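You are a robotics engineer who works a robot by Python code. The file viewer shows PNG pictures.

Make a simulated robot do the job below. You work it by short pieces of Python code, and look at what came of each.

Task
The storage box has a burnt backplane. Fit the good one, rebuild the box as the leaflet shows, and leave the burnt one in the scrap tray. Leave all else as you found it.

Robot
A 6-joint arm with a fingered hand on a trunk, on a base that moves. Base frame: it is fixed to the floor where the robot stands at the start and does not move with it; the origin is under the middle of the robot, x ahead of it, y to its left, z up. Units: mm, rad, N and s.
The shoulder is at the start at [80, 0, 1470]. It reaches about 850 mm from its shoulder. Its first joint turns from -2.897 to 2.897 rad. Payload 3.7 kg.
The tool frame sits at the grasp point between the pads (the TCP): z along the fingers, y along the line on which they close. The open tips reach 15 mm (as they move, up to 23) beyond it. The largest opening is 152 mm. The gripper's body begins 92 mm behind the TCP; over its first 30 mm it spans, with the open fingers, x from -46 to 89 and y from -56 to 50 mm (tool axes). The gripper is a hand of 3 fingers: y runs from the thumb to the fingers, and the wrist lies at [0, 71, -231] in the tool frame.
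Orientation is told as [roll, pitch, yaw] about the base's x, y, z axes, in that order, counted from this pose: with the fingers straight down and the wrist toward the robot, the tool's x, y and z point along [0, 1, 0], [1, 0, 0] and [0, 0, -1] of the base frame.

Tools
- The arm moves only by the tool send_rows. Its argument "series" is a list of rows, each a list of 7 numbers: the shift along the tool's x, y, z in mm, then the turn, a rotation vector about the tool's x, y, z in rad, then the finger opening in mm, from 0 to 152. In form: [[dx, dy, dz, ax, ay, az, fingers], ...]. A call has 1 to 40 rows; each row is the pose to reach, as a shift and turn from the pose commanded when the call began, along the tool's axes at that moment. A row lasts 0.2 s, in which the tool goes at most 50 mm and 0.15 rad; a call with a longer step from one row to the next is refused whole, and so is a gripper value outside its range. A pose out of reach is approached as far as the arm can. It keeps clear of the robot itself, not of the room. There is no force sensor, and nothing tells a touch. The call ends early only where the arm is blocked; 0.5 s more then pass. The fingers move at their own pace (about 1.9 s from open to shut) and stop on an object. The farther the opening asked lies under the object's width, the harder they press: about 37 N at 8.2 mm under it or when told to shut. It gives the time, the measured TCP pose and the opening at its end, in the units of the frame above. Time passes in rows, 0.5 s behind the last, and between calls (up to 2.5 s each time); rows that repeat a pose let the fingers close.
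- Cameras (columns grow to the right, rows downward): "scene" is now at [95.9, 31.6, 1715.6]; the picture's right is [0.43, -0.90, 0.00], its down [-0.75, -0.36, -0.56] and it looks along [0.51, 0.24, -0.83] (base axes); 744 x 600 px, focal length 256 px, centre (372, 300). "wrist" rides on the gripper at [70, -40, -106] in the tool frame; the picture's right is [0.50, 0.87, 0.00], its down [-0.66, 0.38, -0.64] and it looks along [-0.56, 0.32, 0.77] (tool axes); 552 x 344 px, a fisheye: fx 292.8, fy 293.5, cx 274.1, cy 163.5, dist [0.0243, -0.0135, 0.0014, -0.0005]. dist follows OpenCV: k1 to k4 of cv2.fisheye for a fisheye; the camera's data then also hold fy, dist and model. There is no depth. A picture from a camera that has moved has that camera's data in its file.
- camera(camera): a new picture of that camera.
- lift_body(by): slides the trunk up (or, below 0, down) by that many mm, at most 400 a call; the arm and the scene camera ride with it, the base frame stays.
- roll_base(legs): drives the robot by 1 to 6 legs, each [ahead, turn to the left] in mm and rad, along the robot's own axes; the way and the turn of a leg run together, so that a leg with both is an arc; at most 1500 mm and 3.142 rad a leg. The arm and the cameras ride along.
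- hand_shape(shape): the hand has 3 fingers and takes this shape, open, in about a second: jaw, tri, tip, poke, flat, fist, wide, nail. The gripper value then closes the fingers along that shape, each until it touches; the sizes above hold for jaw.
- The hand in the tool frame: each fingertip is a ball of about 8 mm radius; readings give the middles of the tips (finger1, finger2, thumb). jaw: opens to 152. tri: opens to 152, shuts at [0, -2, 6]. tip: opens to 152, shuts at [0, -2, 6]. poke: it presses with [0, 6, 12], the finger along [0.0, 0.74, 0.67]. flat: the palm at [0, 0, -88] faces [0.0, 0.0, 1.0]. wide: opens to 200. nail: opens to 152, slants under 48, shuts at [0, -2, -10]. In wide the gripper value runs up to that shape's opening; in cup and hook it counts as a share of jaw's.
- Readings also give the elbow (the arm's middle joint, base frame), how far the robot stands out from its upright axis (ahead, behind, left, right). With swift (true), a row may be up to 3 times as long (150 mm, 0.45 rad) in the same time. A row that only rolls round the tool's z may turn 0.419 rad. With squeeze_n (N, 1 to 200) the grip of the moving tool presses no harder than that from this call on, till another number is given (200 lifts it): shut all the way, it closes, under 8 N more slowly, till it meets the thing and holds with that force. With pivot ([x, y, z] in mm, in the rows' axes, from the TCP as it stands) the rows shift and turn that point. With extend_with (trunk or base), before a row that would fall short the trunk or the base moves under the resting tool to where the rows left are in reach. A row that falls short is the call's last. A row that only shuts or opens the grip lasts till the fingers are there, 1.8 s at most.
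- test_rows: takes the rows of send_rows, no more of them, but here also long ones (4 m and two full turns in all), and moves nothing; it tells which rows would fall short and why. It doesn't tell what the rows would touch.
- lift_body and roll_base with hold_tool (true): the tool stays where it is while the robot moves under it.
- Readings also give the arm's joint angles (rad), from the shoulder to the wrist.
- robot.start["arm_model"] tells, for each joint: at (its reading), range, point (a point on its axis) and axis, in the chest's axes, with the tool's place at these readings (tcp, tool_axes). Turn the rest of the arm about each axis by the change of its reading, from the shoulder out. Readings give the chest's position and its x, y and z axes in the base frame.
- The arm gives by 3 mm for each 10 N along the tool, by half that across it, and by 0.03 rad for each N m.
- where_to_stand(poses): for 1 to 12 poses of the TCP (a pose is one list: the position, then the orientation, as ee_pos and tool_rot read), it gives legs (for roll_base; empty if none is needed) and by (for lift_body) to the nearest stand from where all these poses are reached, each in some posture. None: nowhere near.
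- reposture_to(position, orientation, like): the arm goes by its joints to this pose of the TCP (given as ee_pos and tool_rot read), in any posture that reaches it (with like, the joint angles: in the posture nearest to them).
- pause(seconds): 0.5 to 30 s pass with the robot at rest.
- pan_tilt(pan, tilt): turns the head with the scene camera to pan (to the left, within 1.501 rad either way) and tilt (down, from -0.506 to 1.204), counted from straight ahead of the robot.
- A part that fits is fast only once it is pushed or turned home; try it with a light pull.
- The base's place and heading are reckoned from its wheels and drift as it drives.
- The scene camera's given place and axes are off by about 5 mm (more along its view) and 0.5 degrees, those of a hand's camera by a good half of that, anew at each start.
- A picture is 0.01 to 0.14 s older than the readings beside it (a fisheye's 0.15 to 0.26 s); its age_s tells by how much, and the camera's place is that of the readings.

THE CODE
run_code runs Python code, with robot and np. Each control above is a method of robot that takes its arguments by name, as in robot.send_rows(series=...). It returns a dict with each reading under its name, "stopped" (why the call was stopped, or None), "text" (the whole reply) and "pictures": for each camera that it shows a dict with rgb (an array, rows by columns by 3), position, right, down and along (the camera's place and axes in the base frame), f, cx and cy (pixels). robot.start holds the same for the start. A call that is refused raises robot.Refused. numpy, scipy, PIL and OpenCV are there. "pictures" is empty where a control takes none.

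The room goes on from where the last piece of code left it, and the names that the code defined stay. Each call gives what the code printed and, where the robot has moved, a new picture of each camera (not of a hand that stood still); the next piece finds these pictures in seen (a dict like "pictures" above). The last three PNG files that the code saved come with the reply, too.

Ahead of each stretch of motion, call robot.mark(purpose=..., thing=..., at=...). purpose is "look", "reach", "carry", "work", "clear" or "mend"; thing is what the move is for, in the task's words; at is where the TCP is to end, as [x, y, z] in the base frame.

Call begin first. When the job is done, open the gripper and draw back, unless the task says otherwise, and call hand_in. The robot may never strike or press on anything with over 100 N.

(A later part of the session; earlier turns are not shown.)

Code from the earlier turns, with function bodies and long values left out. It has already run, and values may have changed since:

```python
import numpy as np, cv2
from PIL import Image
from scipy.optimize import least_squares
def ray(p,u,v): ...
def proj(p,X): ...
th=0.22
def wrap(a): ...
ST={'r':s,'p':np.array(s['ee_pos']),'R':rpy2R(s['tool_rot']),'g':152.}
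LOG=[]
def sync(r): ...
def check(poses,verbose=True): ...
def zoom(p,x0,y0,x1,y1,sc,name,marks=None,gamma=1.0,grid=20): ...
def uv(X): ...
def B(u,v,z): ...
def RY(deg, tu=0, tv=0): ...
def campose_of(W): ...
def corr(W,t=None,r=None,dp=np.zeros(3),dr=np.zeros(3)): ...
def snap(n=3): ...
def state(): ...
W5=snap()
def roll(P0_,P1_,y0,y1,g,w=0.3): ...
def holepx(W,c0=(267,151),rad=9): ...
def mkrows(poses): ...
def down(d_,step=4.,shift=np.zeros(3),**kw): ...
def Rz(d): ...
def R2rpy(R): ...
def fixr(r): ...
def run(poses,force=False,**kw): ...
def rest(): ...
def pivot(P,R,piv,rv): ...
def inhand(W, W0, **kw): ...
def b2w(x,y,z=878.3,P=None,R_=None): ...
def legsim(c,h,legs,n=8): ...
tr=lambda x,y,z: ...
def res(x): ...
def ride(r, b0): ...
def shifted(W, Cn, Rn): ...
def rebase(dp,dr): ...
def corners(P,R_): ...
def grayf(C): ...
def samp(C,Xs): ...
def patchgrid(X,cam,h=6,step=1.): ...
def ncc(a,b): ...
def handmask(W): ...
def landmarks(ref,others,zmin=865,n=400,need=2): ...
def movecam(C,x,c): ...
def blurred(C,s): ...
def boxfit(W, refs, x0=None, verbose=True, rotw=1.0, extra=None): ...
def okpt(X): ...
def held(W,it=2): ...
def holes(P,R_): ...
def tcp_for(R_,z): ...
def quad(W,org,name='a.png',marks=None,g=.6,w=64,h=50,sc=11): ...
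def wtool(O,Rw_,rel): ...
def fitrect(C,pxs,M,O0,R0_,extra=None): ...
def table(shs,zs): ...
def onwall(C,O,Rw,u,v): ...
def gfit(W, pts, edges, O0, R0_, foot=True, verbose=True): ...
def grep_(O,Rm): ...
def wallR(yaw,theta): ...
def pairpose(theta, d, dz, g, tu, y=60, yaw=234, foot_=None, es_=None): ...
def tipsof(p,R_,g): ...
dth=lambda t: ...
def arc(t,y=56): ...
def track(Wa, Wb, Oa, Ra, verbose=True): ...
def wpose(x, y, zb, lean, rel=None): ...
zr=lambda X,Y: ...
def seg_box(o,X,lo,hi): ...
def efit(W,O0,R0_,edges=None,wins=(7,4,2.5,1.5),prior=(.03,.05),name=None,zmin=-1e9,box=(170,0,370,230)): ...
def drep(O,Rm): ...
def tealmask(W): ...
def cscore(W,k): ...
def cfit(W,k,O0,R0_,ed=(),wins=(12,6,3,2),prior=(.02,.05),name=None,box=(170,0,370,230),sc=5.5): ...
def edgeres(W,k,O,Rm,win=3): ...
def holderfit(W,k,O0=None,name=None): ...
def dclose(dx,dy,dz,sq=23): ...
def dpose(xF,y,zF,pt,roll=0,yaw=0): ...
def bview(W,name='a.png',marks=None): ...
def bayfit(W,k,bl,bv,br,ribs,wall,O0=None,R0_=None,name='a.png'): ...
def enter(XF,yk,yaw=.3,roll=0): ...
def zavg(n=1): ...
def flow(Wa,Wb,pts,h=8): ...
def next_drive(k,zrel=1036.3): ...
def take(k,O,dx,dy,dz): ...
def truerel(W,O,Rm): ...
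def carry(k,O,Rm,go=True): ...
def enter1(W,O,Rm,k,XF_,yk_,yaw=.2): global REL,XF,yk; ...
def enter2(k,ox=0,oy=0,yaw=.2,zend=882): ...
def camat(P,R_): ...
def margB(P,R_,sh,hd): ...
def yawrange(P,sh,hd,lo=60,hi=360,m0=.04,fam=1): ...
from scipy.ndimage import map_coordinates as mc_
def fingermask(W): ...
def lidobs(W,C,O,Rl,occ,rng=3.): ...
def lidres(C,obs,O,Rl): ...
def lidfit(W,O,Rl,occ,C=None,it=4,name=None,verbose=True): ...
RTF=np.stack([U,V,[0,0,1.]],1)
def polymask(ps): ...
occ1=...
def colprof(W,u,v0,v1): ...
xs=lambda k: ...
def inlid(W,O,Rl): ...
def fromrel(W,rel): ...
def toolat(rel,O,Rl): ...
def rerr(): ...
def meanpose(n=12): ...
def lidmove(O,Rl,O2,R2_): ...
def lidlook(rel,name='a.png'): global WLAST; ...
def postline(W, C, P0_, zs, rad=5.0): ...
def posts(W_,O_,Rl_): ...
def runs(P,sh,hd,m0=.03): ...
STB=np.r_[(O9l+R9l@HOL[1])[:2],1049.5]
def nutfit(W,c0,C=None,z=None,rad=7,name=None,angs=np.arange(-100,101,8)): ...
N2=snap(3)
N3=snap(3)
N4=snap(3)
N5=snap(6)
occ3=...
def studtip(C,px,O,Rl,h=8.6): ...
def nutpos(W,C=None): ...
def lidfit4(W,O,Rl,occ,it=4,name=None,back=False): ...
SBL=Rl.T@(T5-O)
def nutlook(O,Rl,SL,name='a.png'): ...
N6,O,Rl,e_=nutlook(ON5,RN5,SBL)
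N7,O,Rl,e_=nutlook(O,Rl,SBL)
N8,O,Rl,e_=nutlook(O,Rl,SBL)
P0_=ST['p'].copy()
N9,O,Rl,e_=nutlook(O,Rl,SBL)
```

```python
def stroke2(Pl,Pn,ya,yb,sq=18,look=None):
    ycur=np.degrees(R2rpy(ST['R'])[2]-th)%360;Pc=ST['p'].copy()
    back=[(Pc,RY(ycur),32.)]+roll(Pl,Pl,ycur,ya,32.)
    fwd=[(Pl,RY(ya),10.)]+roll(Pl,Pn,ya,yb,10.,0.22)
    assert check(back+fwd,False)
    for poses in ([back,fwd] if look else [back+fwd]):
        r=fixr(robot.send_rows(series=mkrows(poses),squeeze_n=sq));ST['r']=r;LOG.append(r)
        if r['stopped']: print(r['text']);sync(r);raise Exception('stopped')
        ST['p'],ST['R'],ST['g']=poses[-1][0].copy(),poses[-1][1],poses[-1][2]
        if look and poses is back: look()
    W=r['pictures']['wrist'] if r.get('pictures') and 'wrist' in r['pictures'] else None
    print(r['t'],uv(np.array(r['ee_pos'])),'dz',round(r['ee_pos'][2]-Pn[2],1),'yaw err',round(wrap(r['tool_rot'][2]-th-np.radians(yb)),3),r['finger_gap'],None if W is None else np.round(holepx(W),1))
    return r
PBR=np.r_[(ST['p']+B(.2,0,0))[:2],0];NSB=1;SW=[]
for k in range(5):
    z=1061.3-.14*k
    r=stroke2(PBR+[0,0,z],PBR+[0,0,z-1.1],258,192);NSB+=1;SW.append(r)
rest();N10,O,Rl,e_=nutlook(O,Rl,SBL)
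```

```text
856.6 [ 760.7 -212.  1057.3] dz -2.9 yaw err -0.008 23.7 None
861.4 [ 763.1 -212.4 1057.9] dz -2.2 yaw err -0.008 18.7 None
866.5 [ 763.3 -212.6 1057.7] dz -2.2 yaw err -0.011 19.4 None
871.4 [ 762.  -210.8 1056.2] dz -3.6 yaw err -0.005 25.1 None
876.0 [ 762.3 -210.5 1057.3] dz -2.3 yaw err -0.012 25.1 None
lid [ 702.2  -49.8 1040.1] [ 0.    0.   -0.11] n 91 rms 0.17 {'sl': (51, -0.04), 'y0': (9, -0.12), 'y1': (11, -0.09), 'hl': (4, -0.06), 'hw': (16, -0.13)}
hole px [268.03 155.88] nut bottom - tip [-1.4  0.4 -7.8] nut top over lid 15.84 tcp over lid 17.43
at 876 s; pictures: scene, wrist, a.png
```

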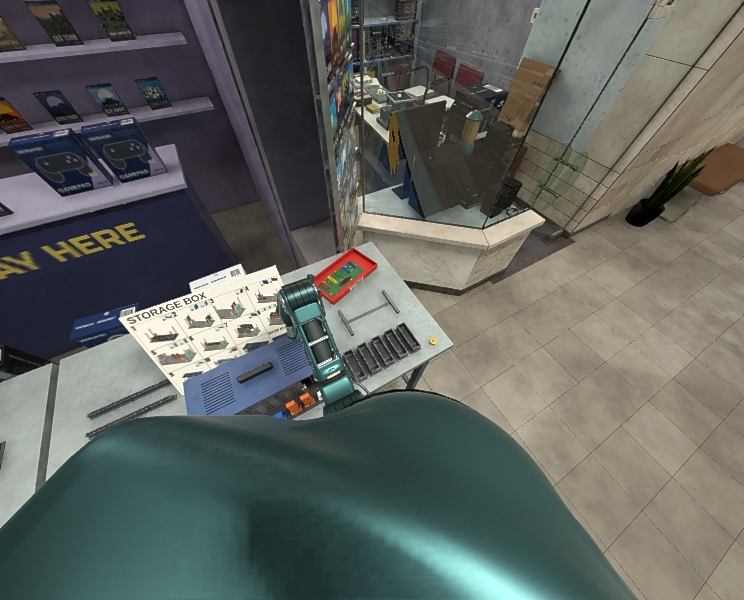

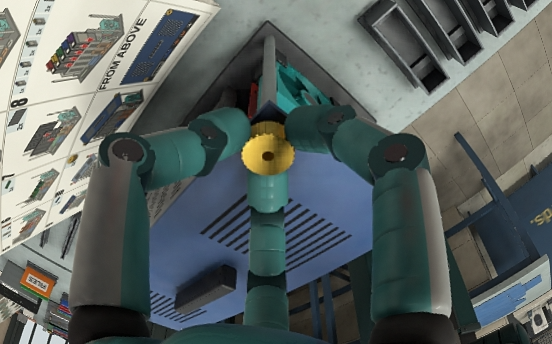

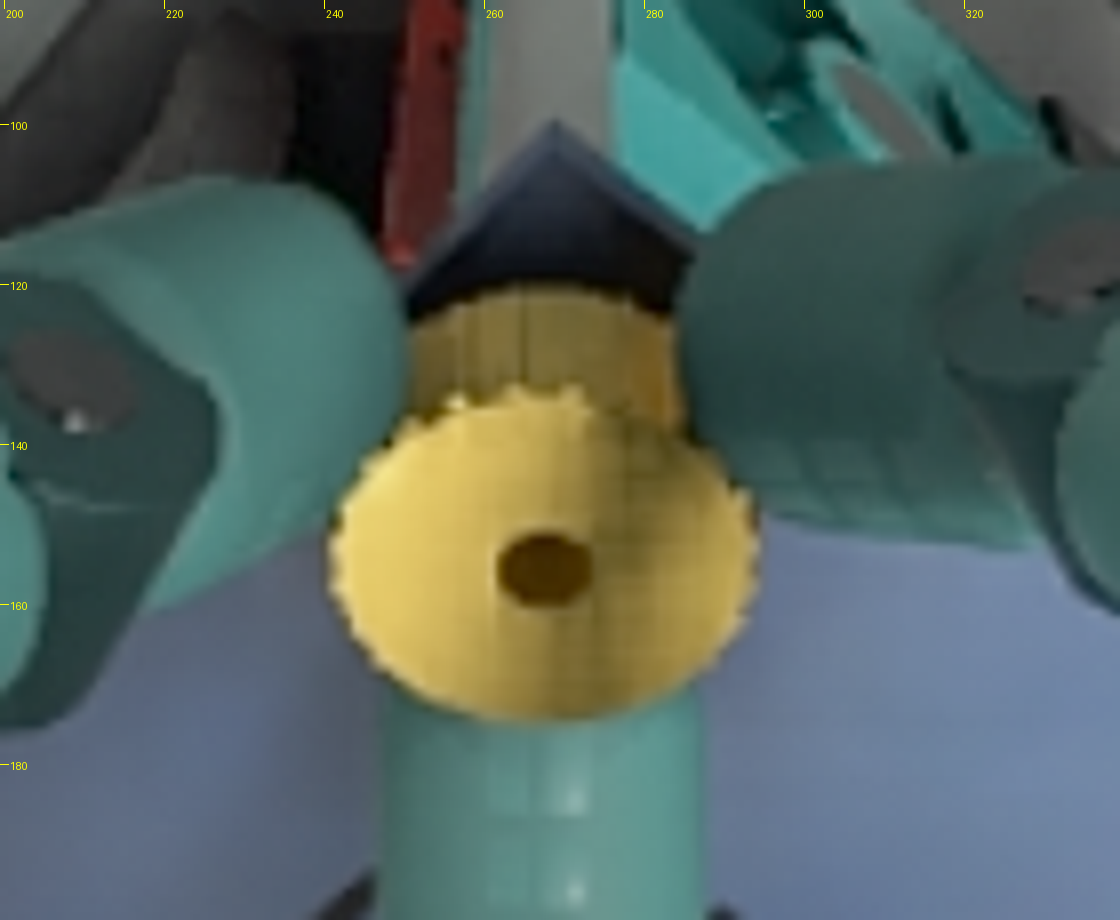

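```python
def nuth(W,O,Rl,SL):
    C=corr(W);px=holepx2(W);P0_=O+Rl@np.r_[SL[:2],0]
    so=least_squares(lambda h_:proj(C,P0_+[0,0,h_[0]])[0]-px,[16.]);return round(so.x[0],2),so.fun.round(1)
def holepx2(W,c0=(267,154)):
    g=W['rgb'].astype(float)[...,:2].mean(2);c=np.array(c0,float)
    for it in range(3):
        pts=[]
        for a in np.arange(0,2*np.pi,np.pi/12):
            e=np.array([np.cos(a)*5.9,np.sin(a)*4.6]);ts=np.linspace(.3,1.7,40);p=mc_(g,(c+np.outer(ts,e)).T[::-1],order=1);a0,b0=p[:6].mean(),p[-6:].mean()
            pts.append(c+e*(ts[0]+np.clip((p-b0)/(a0-b0),0,1).mean()*1.4))
        pts=np.array(pts);c=c+2*(pts.mean(0)-c)
    return c
for W_ in (N9,N10):
    O_,R__=lidfit4(W_,O,Rl,occ3);print(holepx2(W_),nuth(W_,O_,R__,np.array([60.1,-161.2])))
for k in range(12):
    z=1060.6-.1*k
    r=stroke2(PBR+[0,0,z],PBR+[0,0,z-.4],258,192);NSB+=1
    if k in (3,7,11):
        W_=snap(3);O,Rl=lidfit4(W_,O,Rl,occ3);print('   strokes',NSB,holepx2(W_),nuth(W_,O,Rl,np.array([60.1,-161.2])),'tcp',round(campose_of(W_)[0][2]-O[2],2))
N11=W_;zoom(N11,200,85,340,200,8,'a.png',gamma=.75)
```

```text
lid [ 702.3  -50.8 1041.5] [ 0.    0.   -0.11] n 93 rms 0.18 {'sl': (48, -0.08), 'y0': (10, 0.02), 'y1': (10, -0.03), 'hl': (4, -0.02), 'hw': (21, -0.15)}
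[267.405 154.619] (np.float64(17.24), array([0.1, 0. ]))
lid [ 702.2  -49.8 1040.1] [ 0.    0.   -0.11] n 91 rms 0.17 {'sl': (51, -0.04), 'y0': (9, -0.12), 'y1': (11, -0.09), 'hl': (4, -0.06), 'hw': (16, -0.13)}
[267.536 155.785] (np.float64(16.62), array([0.6, 0. ]))
880.9 [ 763.  -211.8 1058.2] dz -2.0 yaw err -0.011 18.6 None
885.6 [ 762.8 -211.8 1055.7] dz -4.4 yaw err -0.007 19.0 None
890.6 [ 762.8 -211.9 1055.6] dz -4.4 yaw err -0.003 22.1 None
895.2 [ 762.7 -212.4 1055.6] dz -4.3 yaw err -0.007 24.6 None
lid [ 705.7  -49.1 1041.3] [ 0.   0.  -0.8] n 68 rms 0.63 {'sl': (40, -0.21), 'y0': (9, 0.74), 'y1': (9, -0.29), 'hl': (2, 0.04), 'hw': (8, -0.38)}
   strokes 10 [266.241 156.952] (np.float64(15.39), array([-5.6, -0.3])) tcp 15.58
899.8 [ 761.8 -212.3 1057.3] dz -2.5 yaw err -0.009 25.5 None
904.9 [ 762.3 -211.4 1057.1] dz -2.6 yaw err -0.004 23.1 None
909.6 [ 762.  -211.  1057.3] dz -2.3 yaw err -0.007 25.7 None
914.1 [ 762.  -211.3 1057.3] dz -2.2 yaw err -0.013 21.7 None
lid [ 704.6  -48.8 1041.8] [ 0.    0.   -1.07] n 92 rms 0.18 {'sl': (49, -0.05), 'y0': (10, 0.1), 'y1': (10, -0.05), 'hl': (4, -0.05), 'hw': (19, -0.19)}
   strokes 14 [268.354 154.235] (np.float64(15.04), array([0.6, 0. ])) tcp 16.32
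918.8 [ 762.1 -211.5 1057. ] dz -2.4 yaw err -0.009 25.3 None
924.3 [ 761.  -211.5 1056.8] dz -2.5 yaw err -0.003 26.3 None
928.7 [ 763.2 -212.9 1058.4] dz -0.8 yaw err -0.006 18.3 None
933.5 [ 762.3 -211.3 1056.7] dz -2.4 yaw err -0.012 23.3 None
lid [ 707.7  -45.5 1041.9] [ 0.    0.   -1.17] n 69 rms 0.63 {'sl': (40, -0.17), 'y0': (9, 0.87), 'y1': (8, -0.14), 'hl': (2, -0.06), 'hw': (10, -0.6)}
   strokes 18 [267.218 154.726] (np.float64(12.4), array([-9. , -0.5])) tcp 14.89
at 933 s; pictures: scene, wrist, a.png
```

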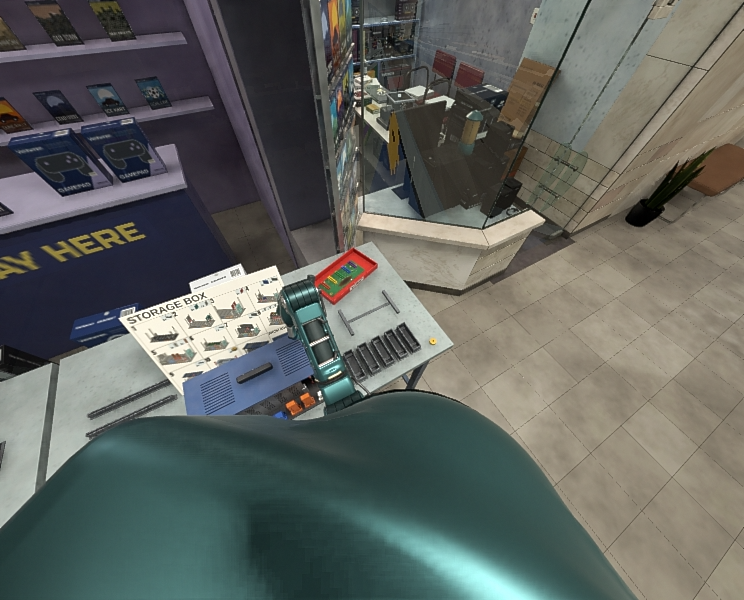

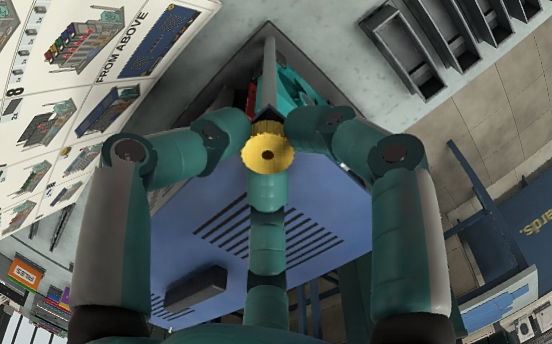

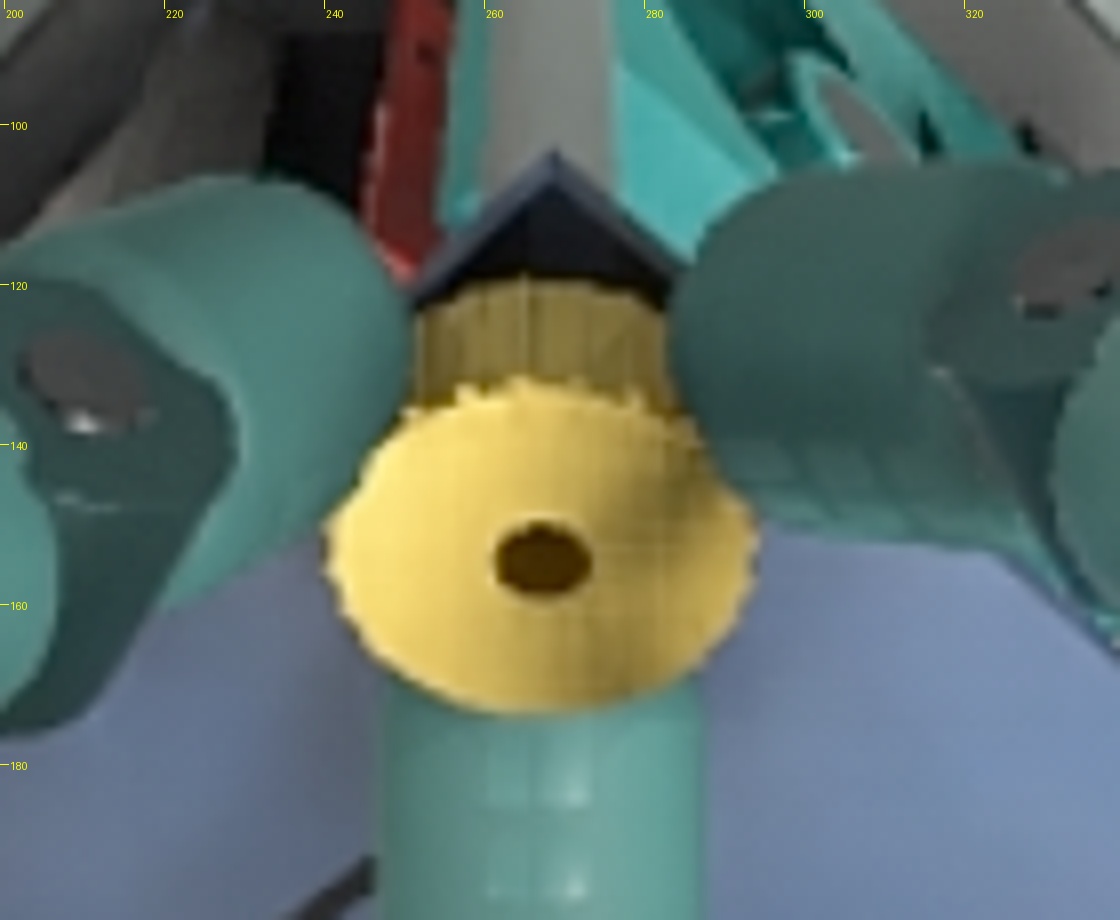

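```python
rest();N11=snap(6);O,Rl=lidfit4(N11,B(702.2,-50.3,1040.9),RTF@Rz(-.1),occ3,name='b.png',it=5)
print(holepx2(N11),nuth(N11,O,Rl,np.array([60.1,-161.2])),'tcp',round(campose_of(N11)[0][2]-O[2],2))
ims=[]
for W_ in (N9,N10,N11):
    zoom(W_,238,90,298,180,7.5,'a.png',gamma=.6,grid=10);ims.append(np.array(Image.open('a.png')))
Image.fromarray(np.hstack(ims)).save('a.png')
for W_ in (N9,N10,N11):
    O_,R__=lidfit4(W_,B(702.2,-50.3,1040.9),RTF@Rz(-.1),occ3);C=corr(W_)
    o,n=postline(W_,C,O_+R__@np.array([60.1,-161.7,0]),np.arange(950,1000,10.));print(n,np.round([b for a,b,c_ in o],2),np.round([c_ for a,b,c_ in o],1), proj(C,O_+R__@np.array([[72,-175,0],[72,-175,-2.5]]).T[:,0]))
```

```text
lid [ 701.9  -48.7 1041.1] [ 0.    0.   -0.11] n 91 rms 0.17 {'sl': (51, -0.06), 'y0': (9, 0.08), 'y1': (11, -0.07), 'hl': (4, -0.07), 'hw': (16, -0.13)}
[267.263 154.959] (np.float64(12.88), array([-1.4, -0. ])) tcp 15.68
lid [ 702.3  -50.8 1041.5] [ 0.    0.   -0.11] n 93 rms 0.18 {'sl': (48, -0.08), 'y0': (10, 0.02), 'y1': (10, -0.03), 'hl': (4, -0.02), 'hw': (21, -0.15)}
[ 0.75  0.66 -0.  ] [-0.38 -0.61  1.5   1.61  0.41] [ 5.  14.8 14.7 14.5 11.8] [[268.545 101.847]]
lid [ 702.2  -49.8 1040.1] [ 0.    0.   -0.11] n 91 rms 0.17 {'sl': (51, -0.04), 'y0': (9, -0.12), 'y1': (11, -0.09), 'hl': (4, -0.06), 'hw': (16, -0.13)}
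[ 0.76  0.65 -0.  ] [-0.42  0.55  1.62  1.68  0.58] [15.2 12.5 14.6 14.4 11.6] [[268.562 103.659]]
lid [ 701.9  -48.7 1041.1] [ 0.    0.   -0.11] n 91 rms 0.17 {'sl': (51, -0.06), 'y0': (9, 0.08), 'y1': (11, -0.07), 'hl': (4, -0.07), 'hw': (16, -0.12)}
[ 0.77  0.63 -0.  ] [-0.02  0.02  1.26  0.97  1.36] [13.1 13.1 15.3 14.4 14.2] [[266.156 107.423]]
at 934 s; pictures: scene, wrist, b.png, a.png
```

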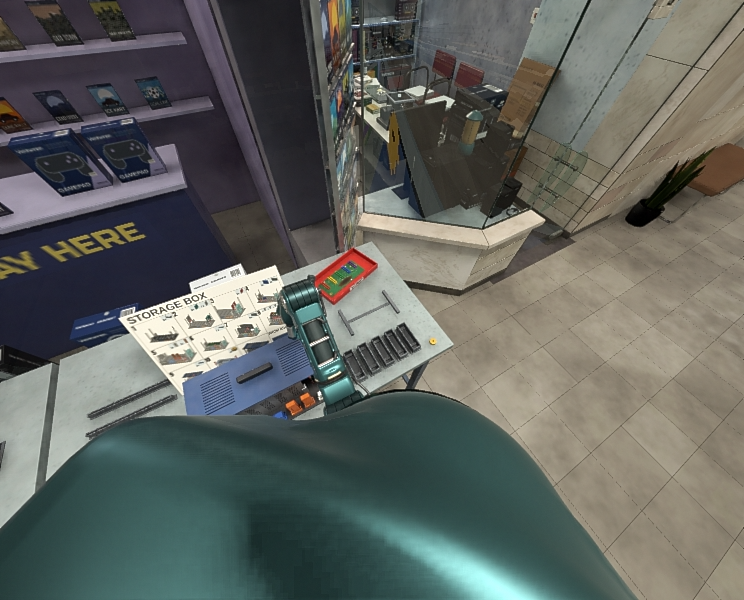

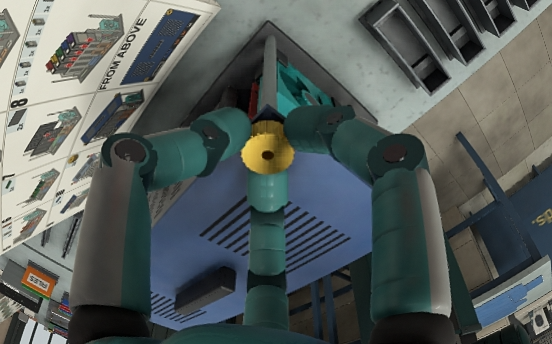

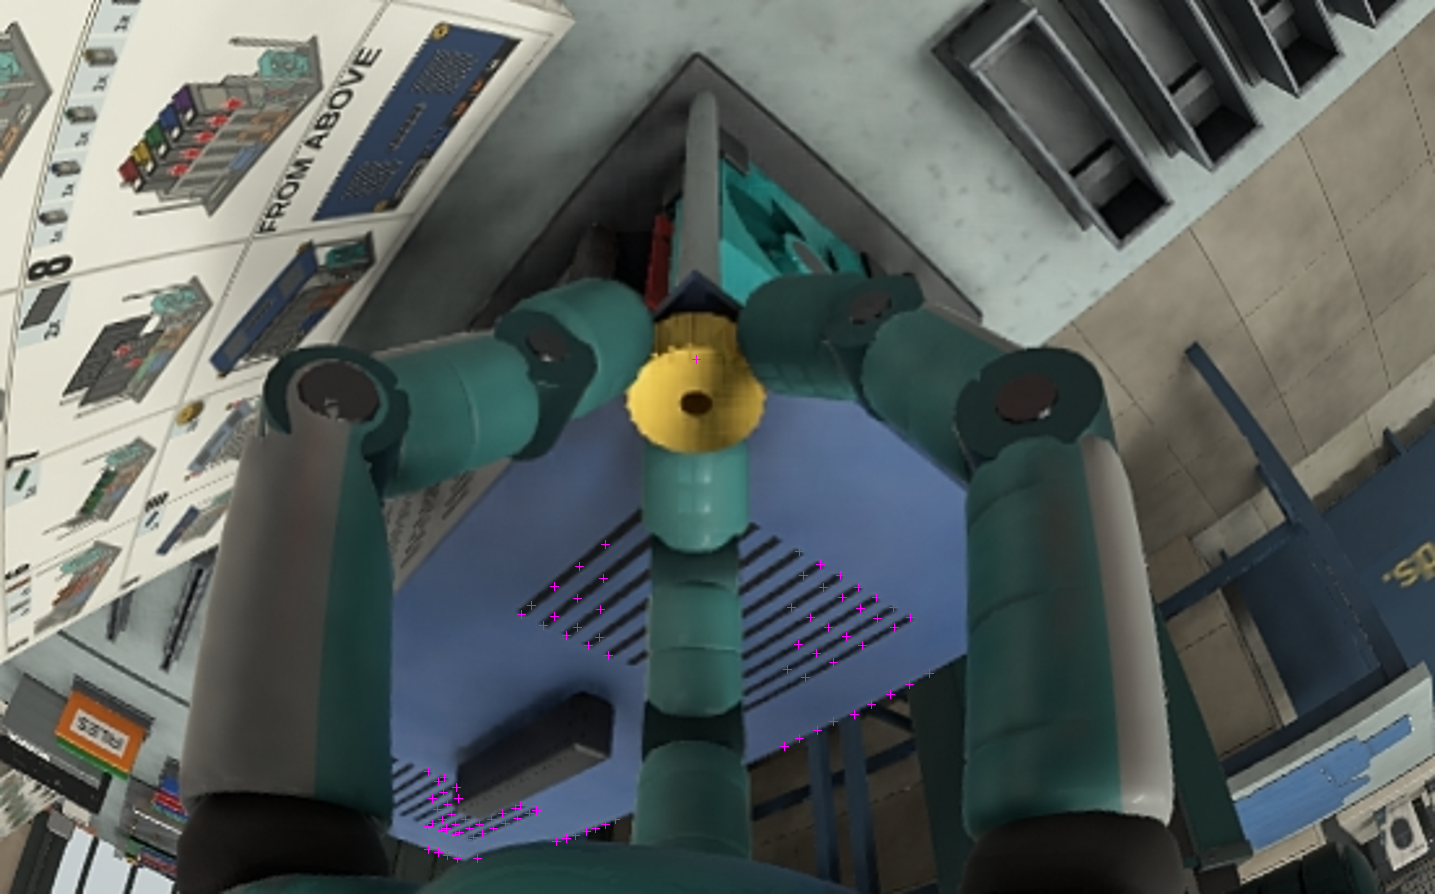

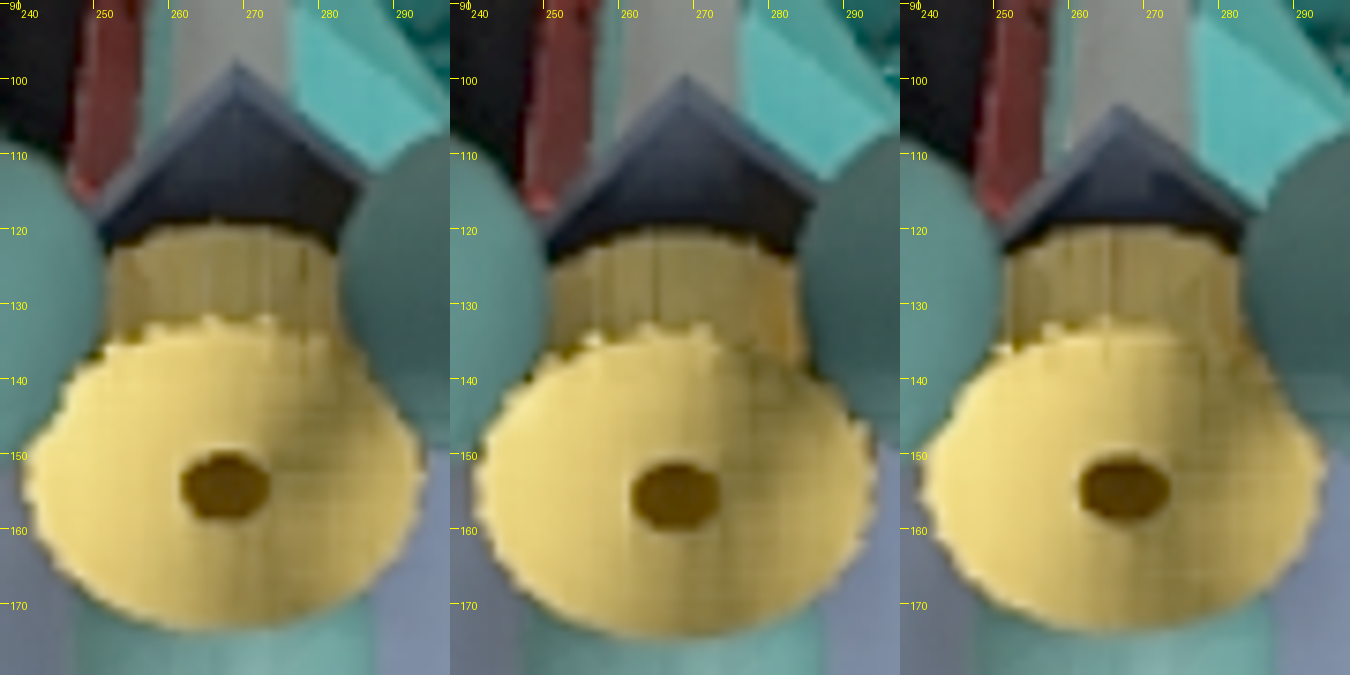

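```python
occW5=occ1
for n_,oc in (('W5',occ1),('W6',occ3),('W7',occ3),('W9',occ3),('W11',occ3),('W12',occ3),('W18',occ3),('W19',occ3)):
    W_=globals()[n_]
    try:
        O_,R__=lidfit4(W_,B(699.,-49.5,1040.9),RTF@Rz(-.2),oc,it=6)
        SL=np.array([60.1,-161.8]) if n_ not in('W18','W19') else np.array([-60.1,161.8])
        print(n_,holepx2(W_).round(1),nuth(W_,O_,R__,SL),'tcp',round(campose_of(W_)[0][2]-O_[2],2))
    except Exception as e: print(n_,e)
```

```text
lid [ 700.6  -48.9 1040.8] [ 0.    0.   -0.19] n 68 rms 0.17 {'sl': (41, 0.03), 'y0': (11, 0.01), 'y1': (6, -0.03), 'hl': (0, 0.0), 'hw': (10, -0.13)}
W5 [265.8 153.5] (np.float64(14.31), array([1.5, 0.1])) tcp 16.65
lid [ 699.3  -48.  1040.7] [ 0.    0.   -0.11] n 80 rms 0.16 {'sl': (50, 0.03), 'y0': (12, 0.07), 'y1': (7, -0.08), 'hl': (0, 0.0), 'hw': (11, -0.21)}
W6 [266.2 151. ] (np.float64(14.15), array([1.3, 0.1])) tcp 17.31
lid [ 699.   -49.4 1040.9] [ 0.   0.  -0.3] n 128 rms 0.15 {'sl': (85, -0.02), 'y0': (13, 0.07), 'y1': (12, 0.06), 'hl': (9, 0.07), 'hw': (9, -0.25)}
W7 [268.7 151.2] (np.float64(14.07), array([-1.2, -0. ])) tcp 18.12
lid [ 699.3  -49.5 1040.9] [ 0.    0.   -0.22] n 110 rms 0.15 {'sl': (76, -0.02), 'y0': (12, 0.14), 'y1': (10, -0.01), 'hl': (6, 0.02), 'hw': (6, -0.16)}
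W9 [268.2 149.8] (np.float64(14.99), array([-1.1, -0. ])) tcp 19.67
lid [ 698.6  -48.7 1040.4] [ 0.    0.   -0.31] n 117 rms 0.22 {'sl': (78, -0.03), 'y0': (14, 0.09), 'y1': (10, 0.03), 'hl': (7, 0.1), 'hw': (8, -0.14)}
W11 [270.4 151.1] (np.float64(15.63), array([-1.2, -0. ])) tcp 18.45
lid [ 698.   -47.2 1041.3] [ 0.    0.   -0.25] n 118 rms 0.19 {'sl': (77, -0.01), 'y0': (15, 0.03), 'y1': (10, -0.03), 'hl': (7, -0.02), 'hw': (9, -0.11)}
W12 [268.2 154.6] (np.float64(20.41), array([0.9, 0. ])) tcp 22.59
lid [ 698.4  -49.2 1040.9] [ 0.    0.   -0.29] n 76 rms 0.2 {'sl': (65, 0.01), 'y0': (5, 0.06), 'y1': (2, -0.81), 'hl': (0, 0.0), 'hw': (4, -0.47)}
W18 [267.3 155.2] (np.float64(15.11), array([0.5, 0. ])) tcp 15.56
lid [ 699.6  -50.1 1041.3] [ 0.   0.  -0.2] n 39 rms 0.37 {'sl': (11, -0.03), 'y0': (0, 0.0), 'y1': (6, -0.05), 'hl': (13, 0.15), 'hw': (9, -0.05)}
W19 [267.7 151.8] (np.float64(16.98), array([1.7, 0. ])) tcp 19.45
at 934 s; pictures: none, as the robot has not moved
```

```python
def rim(W,name=None):
    C=corr(W);p,R_=campose_of(W);px=holepx2(W);d=ray(C,*px);top=C['position']+d*((p+R_@np.array([0,0,1.])-C['position'])@R_[:,2])/(d@R_[:,2])
    ex=-R_@np.array([np.cos(np.radians(-30)),np.sin(np.radians(-30)),0]);ey=np.cross([0,0,1.],ex)
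    an=np.arange(-180,180,1.);rs=np.linspace(9.5,14,40);X_=top+rs[:,None,None]*(np.cos(np.radians(an))[None,:,None]*ex+np.sin(np.radians(an))[None,:,None]*ey)
    q=proj(C,X_.reshape(-1,3));g=W['rgb'].astype(float)
    im=np.stack([mc_(g[...,c_],q.T[::-1],order=3).reshape(40,360) for c_ in range(3)],-1)
    return im
def teeth(W,Ns=range(16,41)):
    im=rim(W);an=np.radians(np.arange(-180,180,1.));s=(im[14:30,:,0]-.6*im[14:30,:,2]).mean(0)
    from scipy.ndimage import gaussian_filter1d as gf
    s=s-gf(s,7,mode='wrap');s=np.clip(s,-10,10)
    return {N:(s*np.exp(-1j*N*an)).mean() for N in Ns}
ims=[]
for W_ in (N2,N4,N9,N10,N11,W5):
    t=teeth(W_);N_=max(t,key=lambda n:abs(t[n]));print(N_,{n:round(abs(v),1) for n,v in t.items() if abs(v)>.6})
    ims.append(np.clip(rim(W_),0,255).astype(np.uint8))
Image.fromarray(np.vstack(ims)).resize((1440,720),Image.BICUBIC).save('a.png')
```

```text
24 {23: np.float64(0.6), 24: np.float64(2.9), 25: np.float64(2.0), 26: np.float64(0.7)}
24 {16: np.float64(0.7), 18: np.float64(0.8), 20: np.float64(0.9), 22: np.float64(0.9), 24: np.float64(1.9), 25: np.float64(1.6)}
24 {18: np.float64(0.8), 19: np.float64(0.8), 21: np.float64(1.0), 24: np.float64(2.2), 25: np.float64(1.4), 27: np.float64(0.6)}
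24 {17: np.float64(0.6), 18: np.float64(0.7), 19: np.float64(0.7), 21: np.float64(0.8), 22: np.float64(0.9), 23: np.float64(0.9), 24: np.float64(2.2), 25: np.float64(1.7)}
24 {17: np.float64(0.8), 20: np.float64(0.9), 21: np.float64(1.4), 23: np.float64(1.0), 24: np.float64(1.5), 25: np.float64(1.0)}
23 {16: np.float64(0.8), 21: np.float64(0.8), 23: np.float64(1.6), 24: np.float64(1.4), 25: np.float64(1.2), 26: np.float64(1.2)}
at 934 s; pictures: a.png
```

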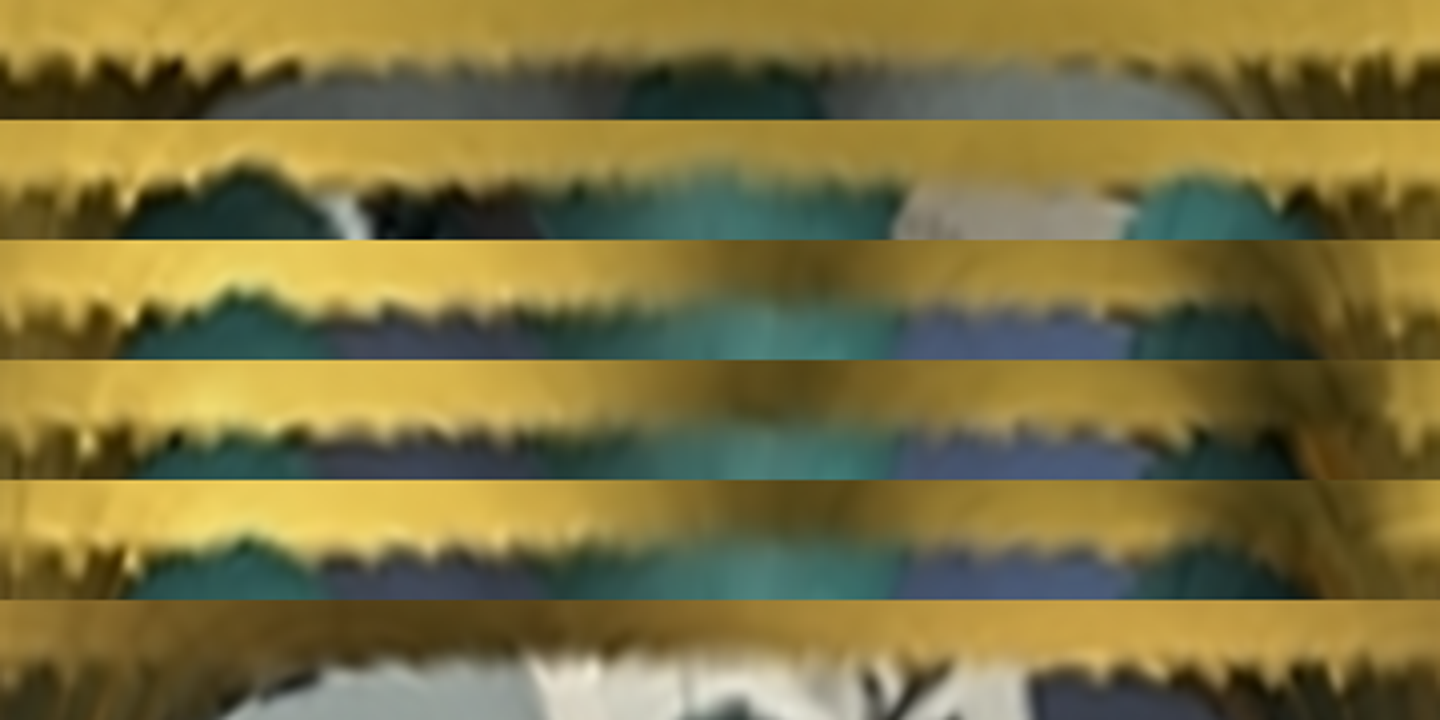

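```python
def phase(W):
    t=teeth(W,[24])[24];return round(float(np.degrees(np.angle(t))/24),1),round(float(abs(t)),1)
print([phase(W_) for W_ in (N2,N3,N4,N5,N6,N7,N8,N9,N10,N11)])
NS_=[N11]
def strokelook(Pl,Pn,ya,yb,SL,sq=18):
    global O,Rl
    r=stroke2(Pl,Pn,ya,yb,sq);rest();W_=snap(5);NS_.append(W_)
    O,Rl=lidfit4(W_,B(702.,-49.5,1040.9),RTF@Rz(-.1),occ3)
    print('   phase',phase(W_),holepx2(W_).round(1),nuth(W_,O,Rl,SL),'tcp',round(campose_of(W_)[0][2]-O[2],2),ST['r']['fingertips']);return W_
for k in range(2):
    strokelook(PBR+[0,0,1060.],PBR+[0,0,1059.8],258,192,np.array([60.1,-161.8]));NSB+=1
def strip(Ws,name='a.png'):
    Image.fromarray(np.vstack([np.clip(rim(W_),0,255).astype(np.uint8) for W_ in Ws])).resize((1440,120*len(Ws)),Image.BICUBIC).save(name)
strip(NS_)
```

```text
[(-5.0, 2.9), (-2.6, 2.3), (-2.5, 1.9), (-2.5, 1.8), (-2.4, 1.9), (-1.7, 1.8), (-2.1, 1.9), (-2.2, 2.2), (-7.1, 2.2), (-3.8, 1.5)]
939.1 [ 761.3 -211.5 1056.3] dz -3.5 yaw err -0.006 20.1 None
lid [ 700.4  -48.5 1040.5] [ 0.    0.   -0.03] n 91 rms 0.21 {'sl': (47, -0.04), 'y0': (10, 0.04), 'y1': (11, -0.11), 'hl': (5, -0.05), 'hw': (18, -0.17)}
   phase (0.6, 2.5) [266.2 153.4] (np.float64(13.16), array([-0.5, -0. ])) tcp 16.74 [[15.2, 9.6, 5.9], [-15.3, 8.3, 6.4], [0.2, -16.6, 5.7]]
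944.6 [ 763.7 -211.5 1057.9] dz -1.9 yaw err -0.008 21.9 None
lid [ 700.   -48.8 1040.3] [0.   0.   0.02] n 91 rms 0.18 {'sl': (51, -0.06), 'y0': (9, 0.0), 'y1': (11, -0.09), 'hl': (4, -0.07), 'hw': (16, -0.22)}
   phase (3.4, 1.4) [267.8 154.8] (np.float64(13.07), array([-0.7, -0. ])) tcp 16.44 [[15.0, 9.2, 4.9], [-14.8, 9.2, 4.5], [0.5, -17.6, 5.0]]
at 945 s; pictures: scene, wrist, a.png
```

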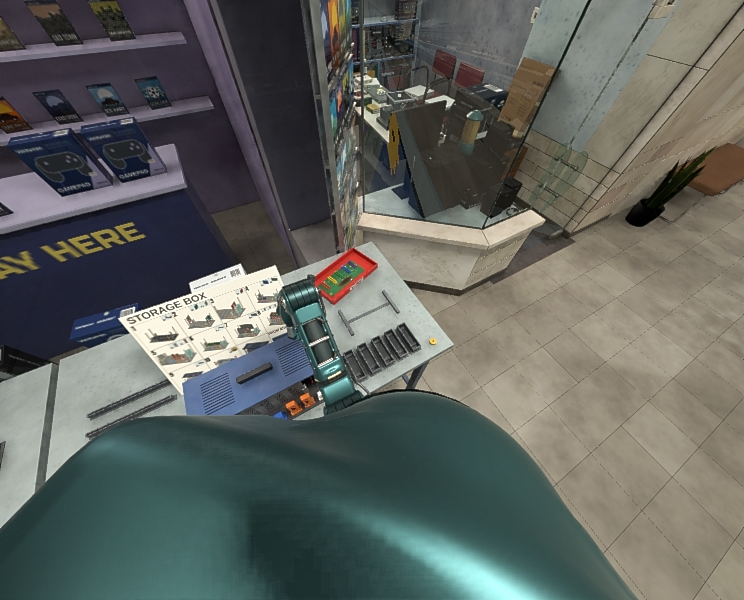

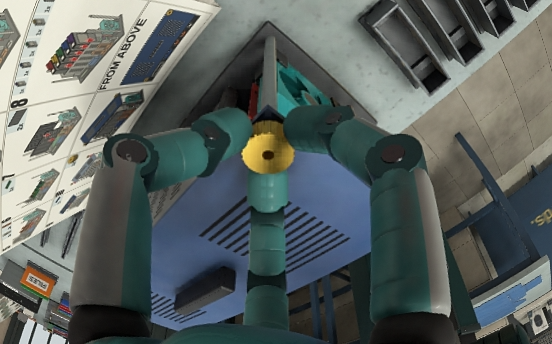

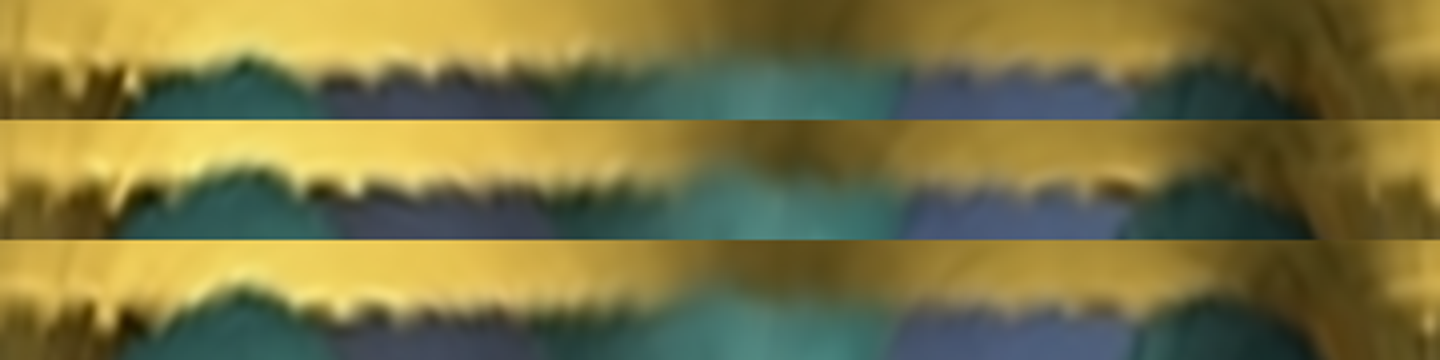

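```python
strokelook(PBR+[0,0,1060.],PBR+[0,0,1059.8],249,192,np.array([60.1,-161.8]));NSB+=1
strip(NS_)
```

```text
950.1 [ 762.2 -212.2 1057. ] dz -2.8 yaw err -0.008 23.9 None
lid [ 700.2  -49.4 1041.6] [ 0.    0.   -0.08] n 93 rms 0.19 {'sl': (50, -0.05), 'y0': (10, 0.06), 'y1': (11, -0.1), 'hl': (5, -0.04), 'hw': (17, -0.1)}
   phase (0.2, 2.2) [266.2 153.3] (np.float64(12.86), array([-0.3, -0. ])) tcp 16.32 [[15.0, 9.2, 4.9], [-15.3, 8.3, 4.8], [-0.4, -17.8, 5.1]]
at 951 s; pictures: scene, wrist, a.png
```

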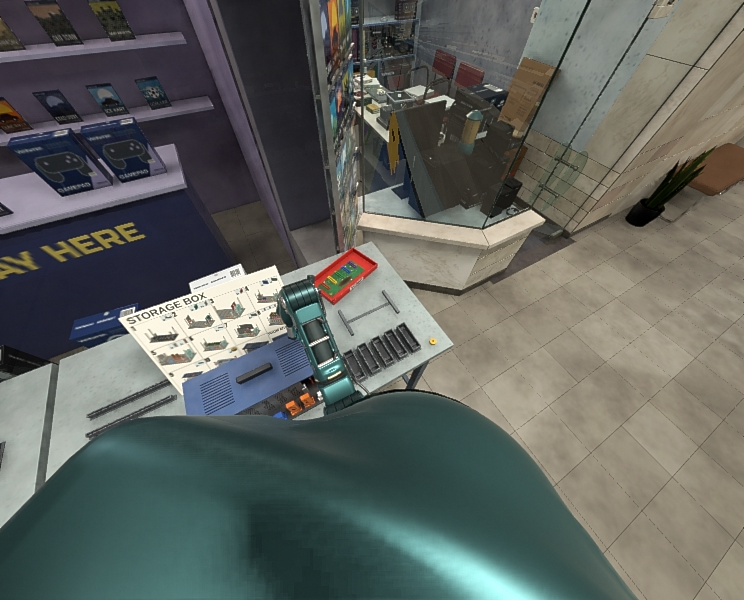

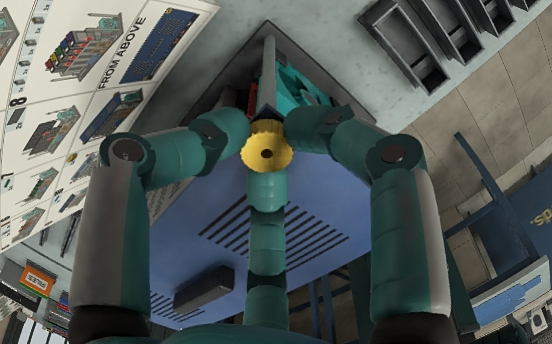

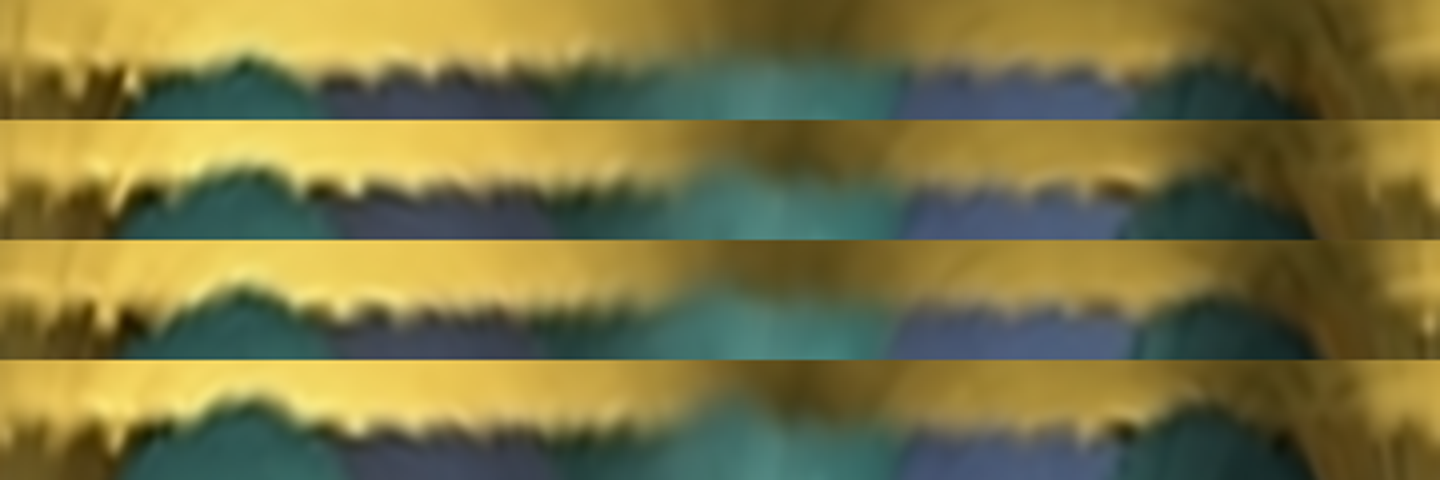

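```python
for k in range(2):
    strokelook(PBR+[0,0,1059.9],PBR+[0,0,1059.7],259.5,192,np.array([60.1,-161.8]));NSB+=1
strip(NS_[-5:])
```

```text
955.6 [ 763.2 -211.9 1058.1] dz -1.6 yaw err -0.011 18.8 None
lid [ 701.8  -47.9 1040.9] [ 0.    0.   -0.11] n 91 rms 0.16 {'sl': (51, -0.05), 'y0': (9, -0.03), 'y1': (11, -0.11), 'hl': (4, -0.03), 'hw': (16, -0.11)}
   phase (3.5, 1.5) [268.4 152.2] (np.float64(12.78), array([-0.6, -0. ])) tcp 17.46 [[16.0, 9.7, 5.2], [-14.8, 8.8, 6.3], [0.5, -17.2, 6.2]]
961.1 [ 763.1 -211.7 1058.2] dz -1.5 yaw err -0.012 18.3 None
lid [ 701.3  -49.3 1040.7] [ 0.    0.   -0.26] n 93 rms 0.17 {'sl': (53, -0.05), 'y0': (9, -0.08), 'y1': (11, -0.08), 'hl': (5, -0.11), 'hw': (15, -0.14)}
   phase (6.5, 1.7) [268.4 151.6] (np.float64(12.73), array([-0.2, -0. ])) tcp 17.93 [[16.0, 9.7, 5.2], [-14.8, 8.8, 6.3], [0.5, -17.2, 6.2]]
at 962 s; pictures: scene, wrist, a.png
```

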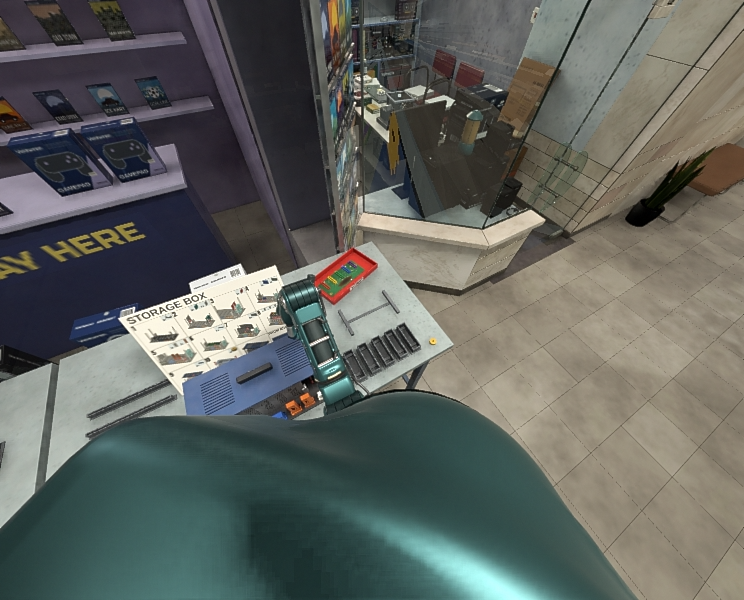

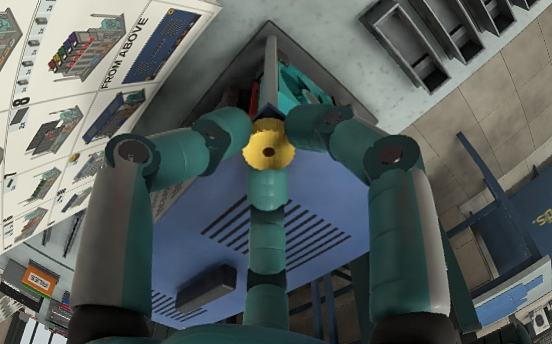

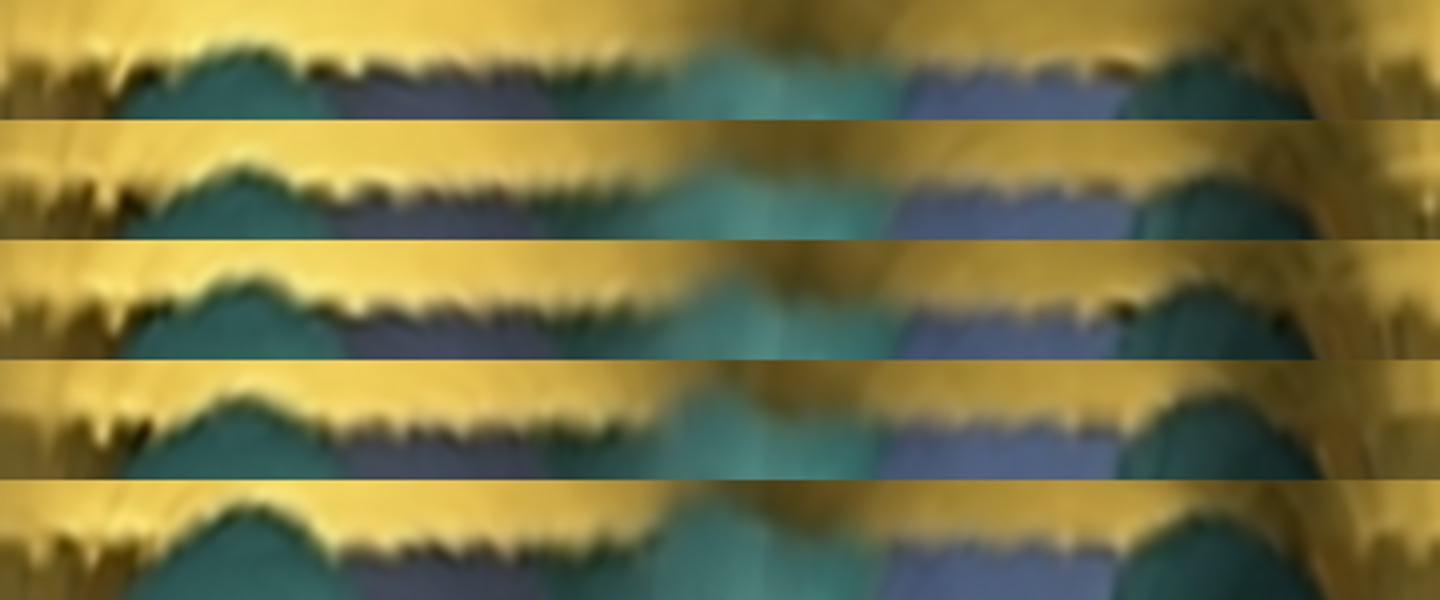

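```python
def probe(Pl,ya,yb,SL,sq,steps=(22.5,)):
    global O,Rl
    ycur=np.degrees(R2rpy(ST['R'])[2]-th)%360;Pc=ST['p'].copy();out=[]
    def go(poses):
        global O,Rl
        assert check(poses,False)
        r=fixr(robot.send_rows(series=mkrows(poses),squeeze_n=sq));ST['r']=r;LOG.append(r);assert not r['stopped'],r['text']
        ST['p'],ST['R'],ST['g']=poses[-1][0].copy(),poses[-1][1],poses[-1][2]
        rest();W_=snap(5);out.append(W_);O,Rl=lidfit4(W_,B(702.,-49.5,1040.9),RTF@Rz(-.1),occ3)
        y=np.degrees(R2rpy(Rl.T@RTF@RTF.T@campose_of(W_)[1])[2]) if False else np.degrees(R2rpy(campose_of(W_)[1])[2]-th)%360
        ph=phase(W_);print('   yaw',round(y,1),'phase',ph,'nut angle mod 15',round((y-ph[0])%15,1),holepx2(W_).round(1),nuth(W_,O,Rl,SL),'tcp',round(campose_of(W_)[0][2]-O[2],2),ST['r']['fingertips'])
    go([(Pc,RY(ycur),32.)]+roll(Pl,Pl,ycur,ya,32.)+[(Pl,RY(ya),10.)])
    y=ya
    for s_ in steps: go(roll(Pl,Pl,y,y-s_,10.,.2));y-=s_
    if y>yb+.1: go(roll(Pl,Pl,y,yb,10.,.2))
    strip(out);return out
for W_ in NS_: 
    y=np.degrees(R2rpy(campose_of(W_)[1])[2]-th)%360;print(round(y,1),round((y-phase(W_)[0])%15,1))
PB1=probe(PBR+[0,0,1059.],259.5,192,np.array([60.1,-161.8]),24);NSB+=1
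```

```text
191.4 0.2
191.8 11.2
191.6 8.2
191.7 11.5
191.5 8.0
191.3 4.8
lid [ 701.8  -48.5 1040.1] [ 0.    0.   -0.08] n 46 rms 0.19 {'sl': (15, -0.11), 'y0': (3, 0.01), 'y1': (8, -0.06), 'hl': (3, 0.39), 'hw': (17, -0.08)}
   yaw 259.1 phase (-0.8, 2.4) nut angle mod 15 4.9 [268.9 153. ] (np.float64(14.01), array([-3.9, -0.2])) tcp 16.49 [[16.5, 10.0, 4.7], [-15.2, 9.1, 5.3], [0.1, -17.2, 5.3]]
lid [ 701.4  -48.4 1040.6] [ 0.    0.   -0.17] n 105 rms 0.14 {'sl': (66, -0.05), 'y0': (6, 0.1), 'y1': (9, 0.05), 'hl': (0, 0.0), 'hw': (24, -0.17)}
   yaw 236.8 phase (-6.2, 1.7) nut angle mod 15 3.0 [267.8 153.3] (np.float64(13.22), array([-3. , -0.1])) tcp 16.72 [[16.4, 7.9, 4.8], [-15.2, 9.1, 5.3], [0.1, -17.2, 5.3]]
lid [ 701.6  -49.4 1040.5] [ 0.    0.   -0.08] n 94 rms 0.19 {'sl': (51, -0.04), 'y0': (10, 0.13), 'y1': (11, -0.15), 'hl': (5, -0.11), 'hw': (17, -0.06)}
   yaw 191.8 phase (6.8, 1.7) nut angle mod 15 5.0 [267.6 153.2] (np.float64(12.5), array([-0.7, -0. ])) tcp 15.86 [[16.4, 7.9, 4.8], [-15.2, 7.5, 3.4], [0.1, -17.2, 5.3]]
at 969 s; pictures: scene, wrist, a.png
```

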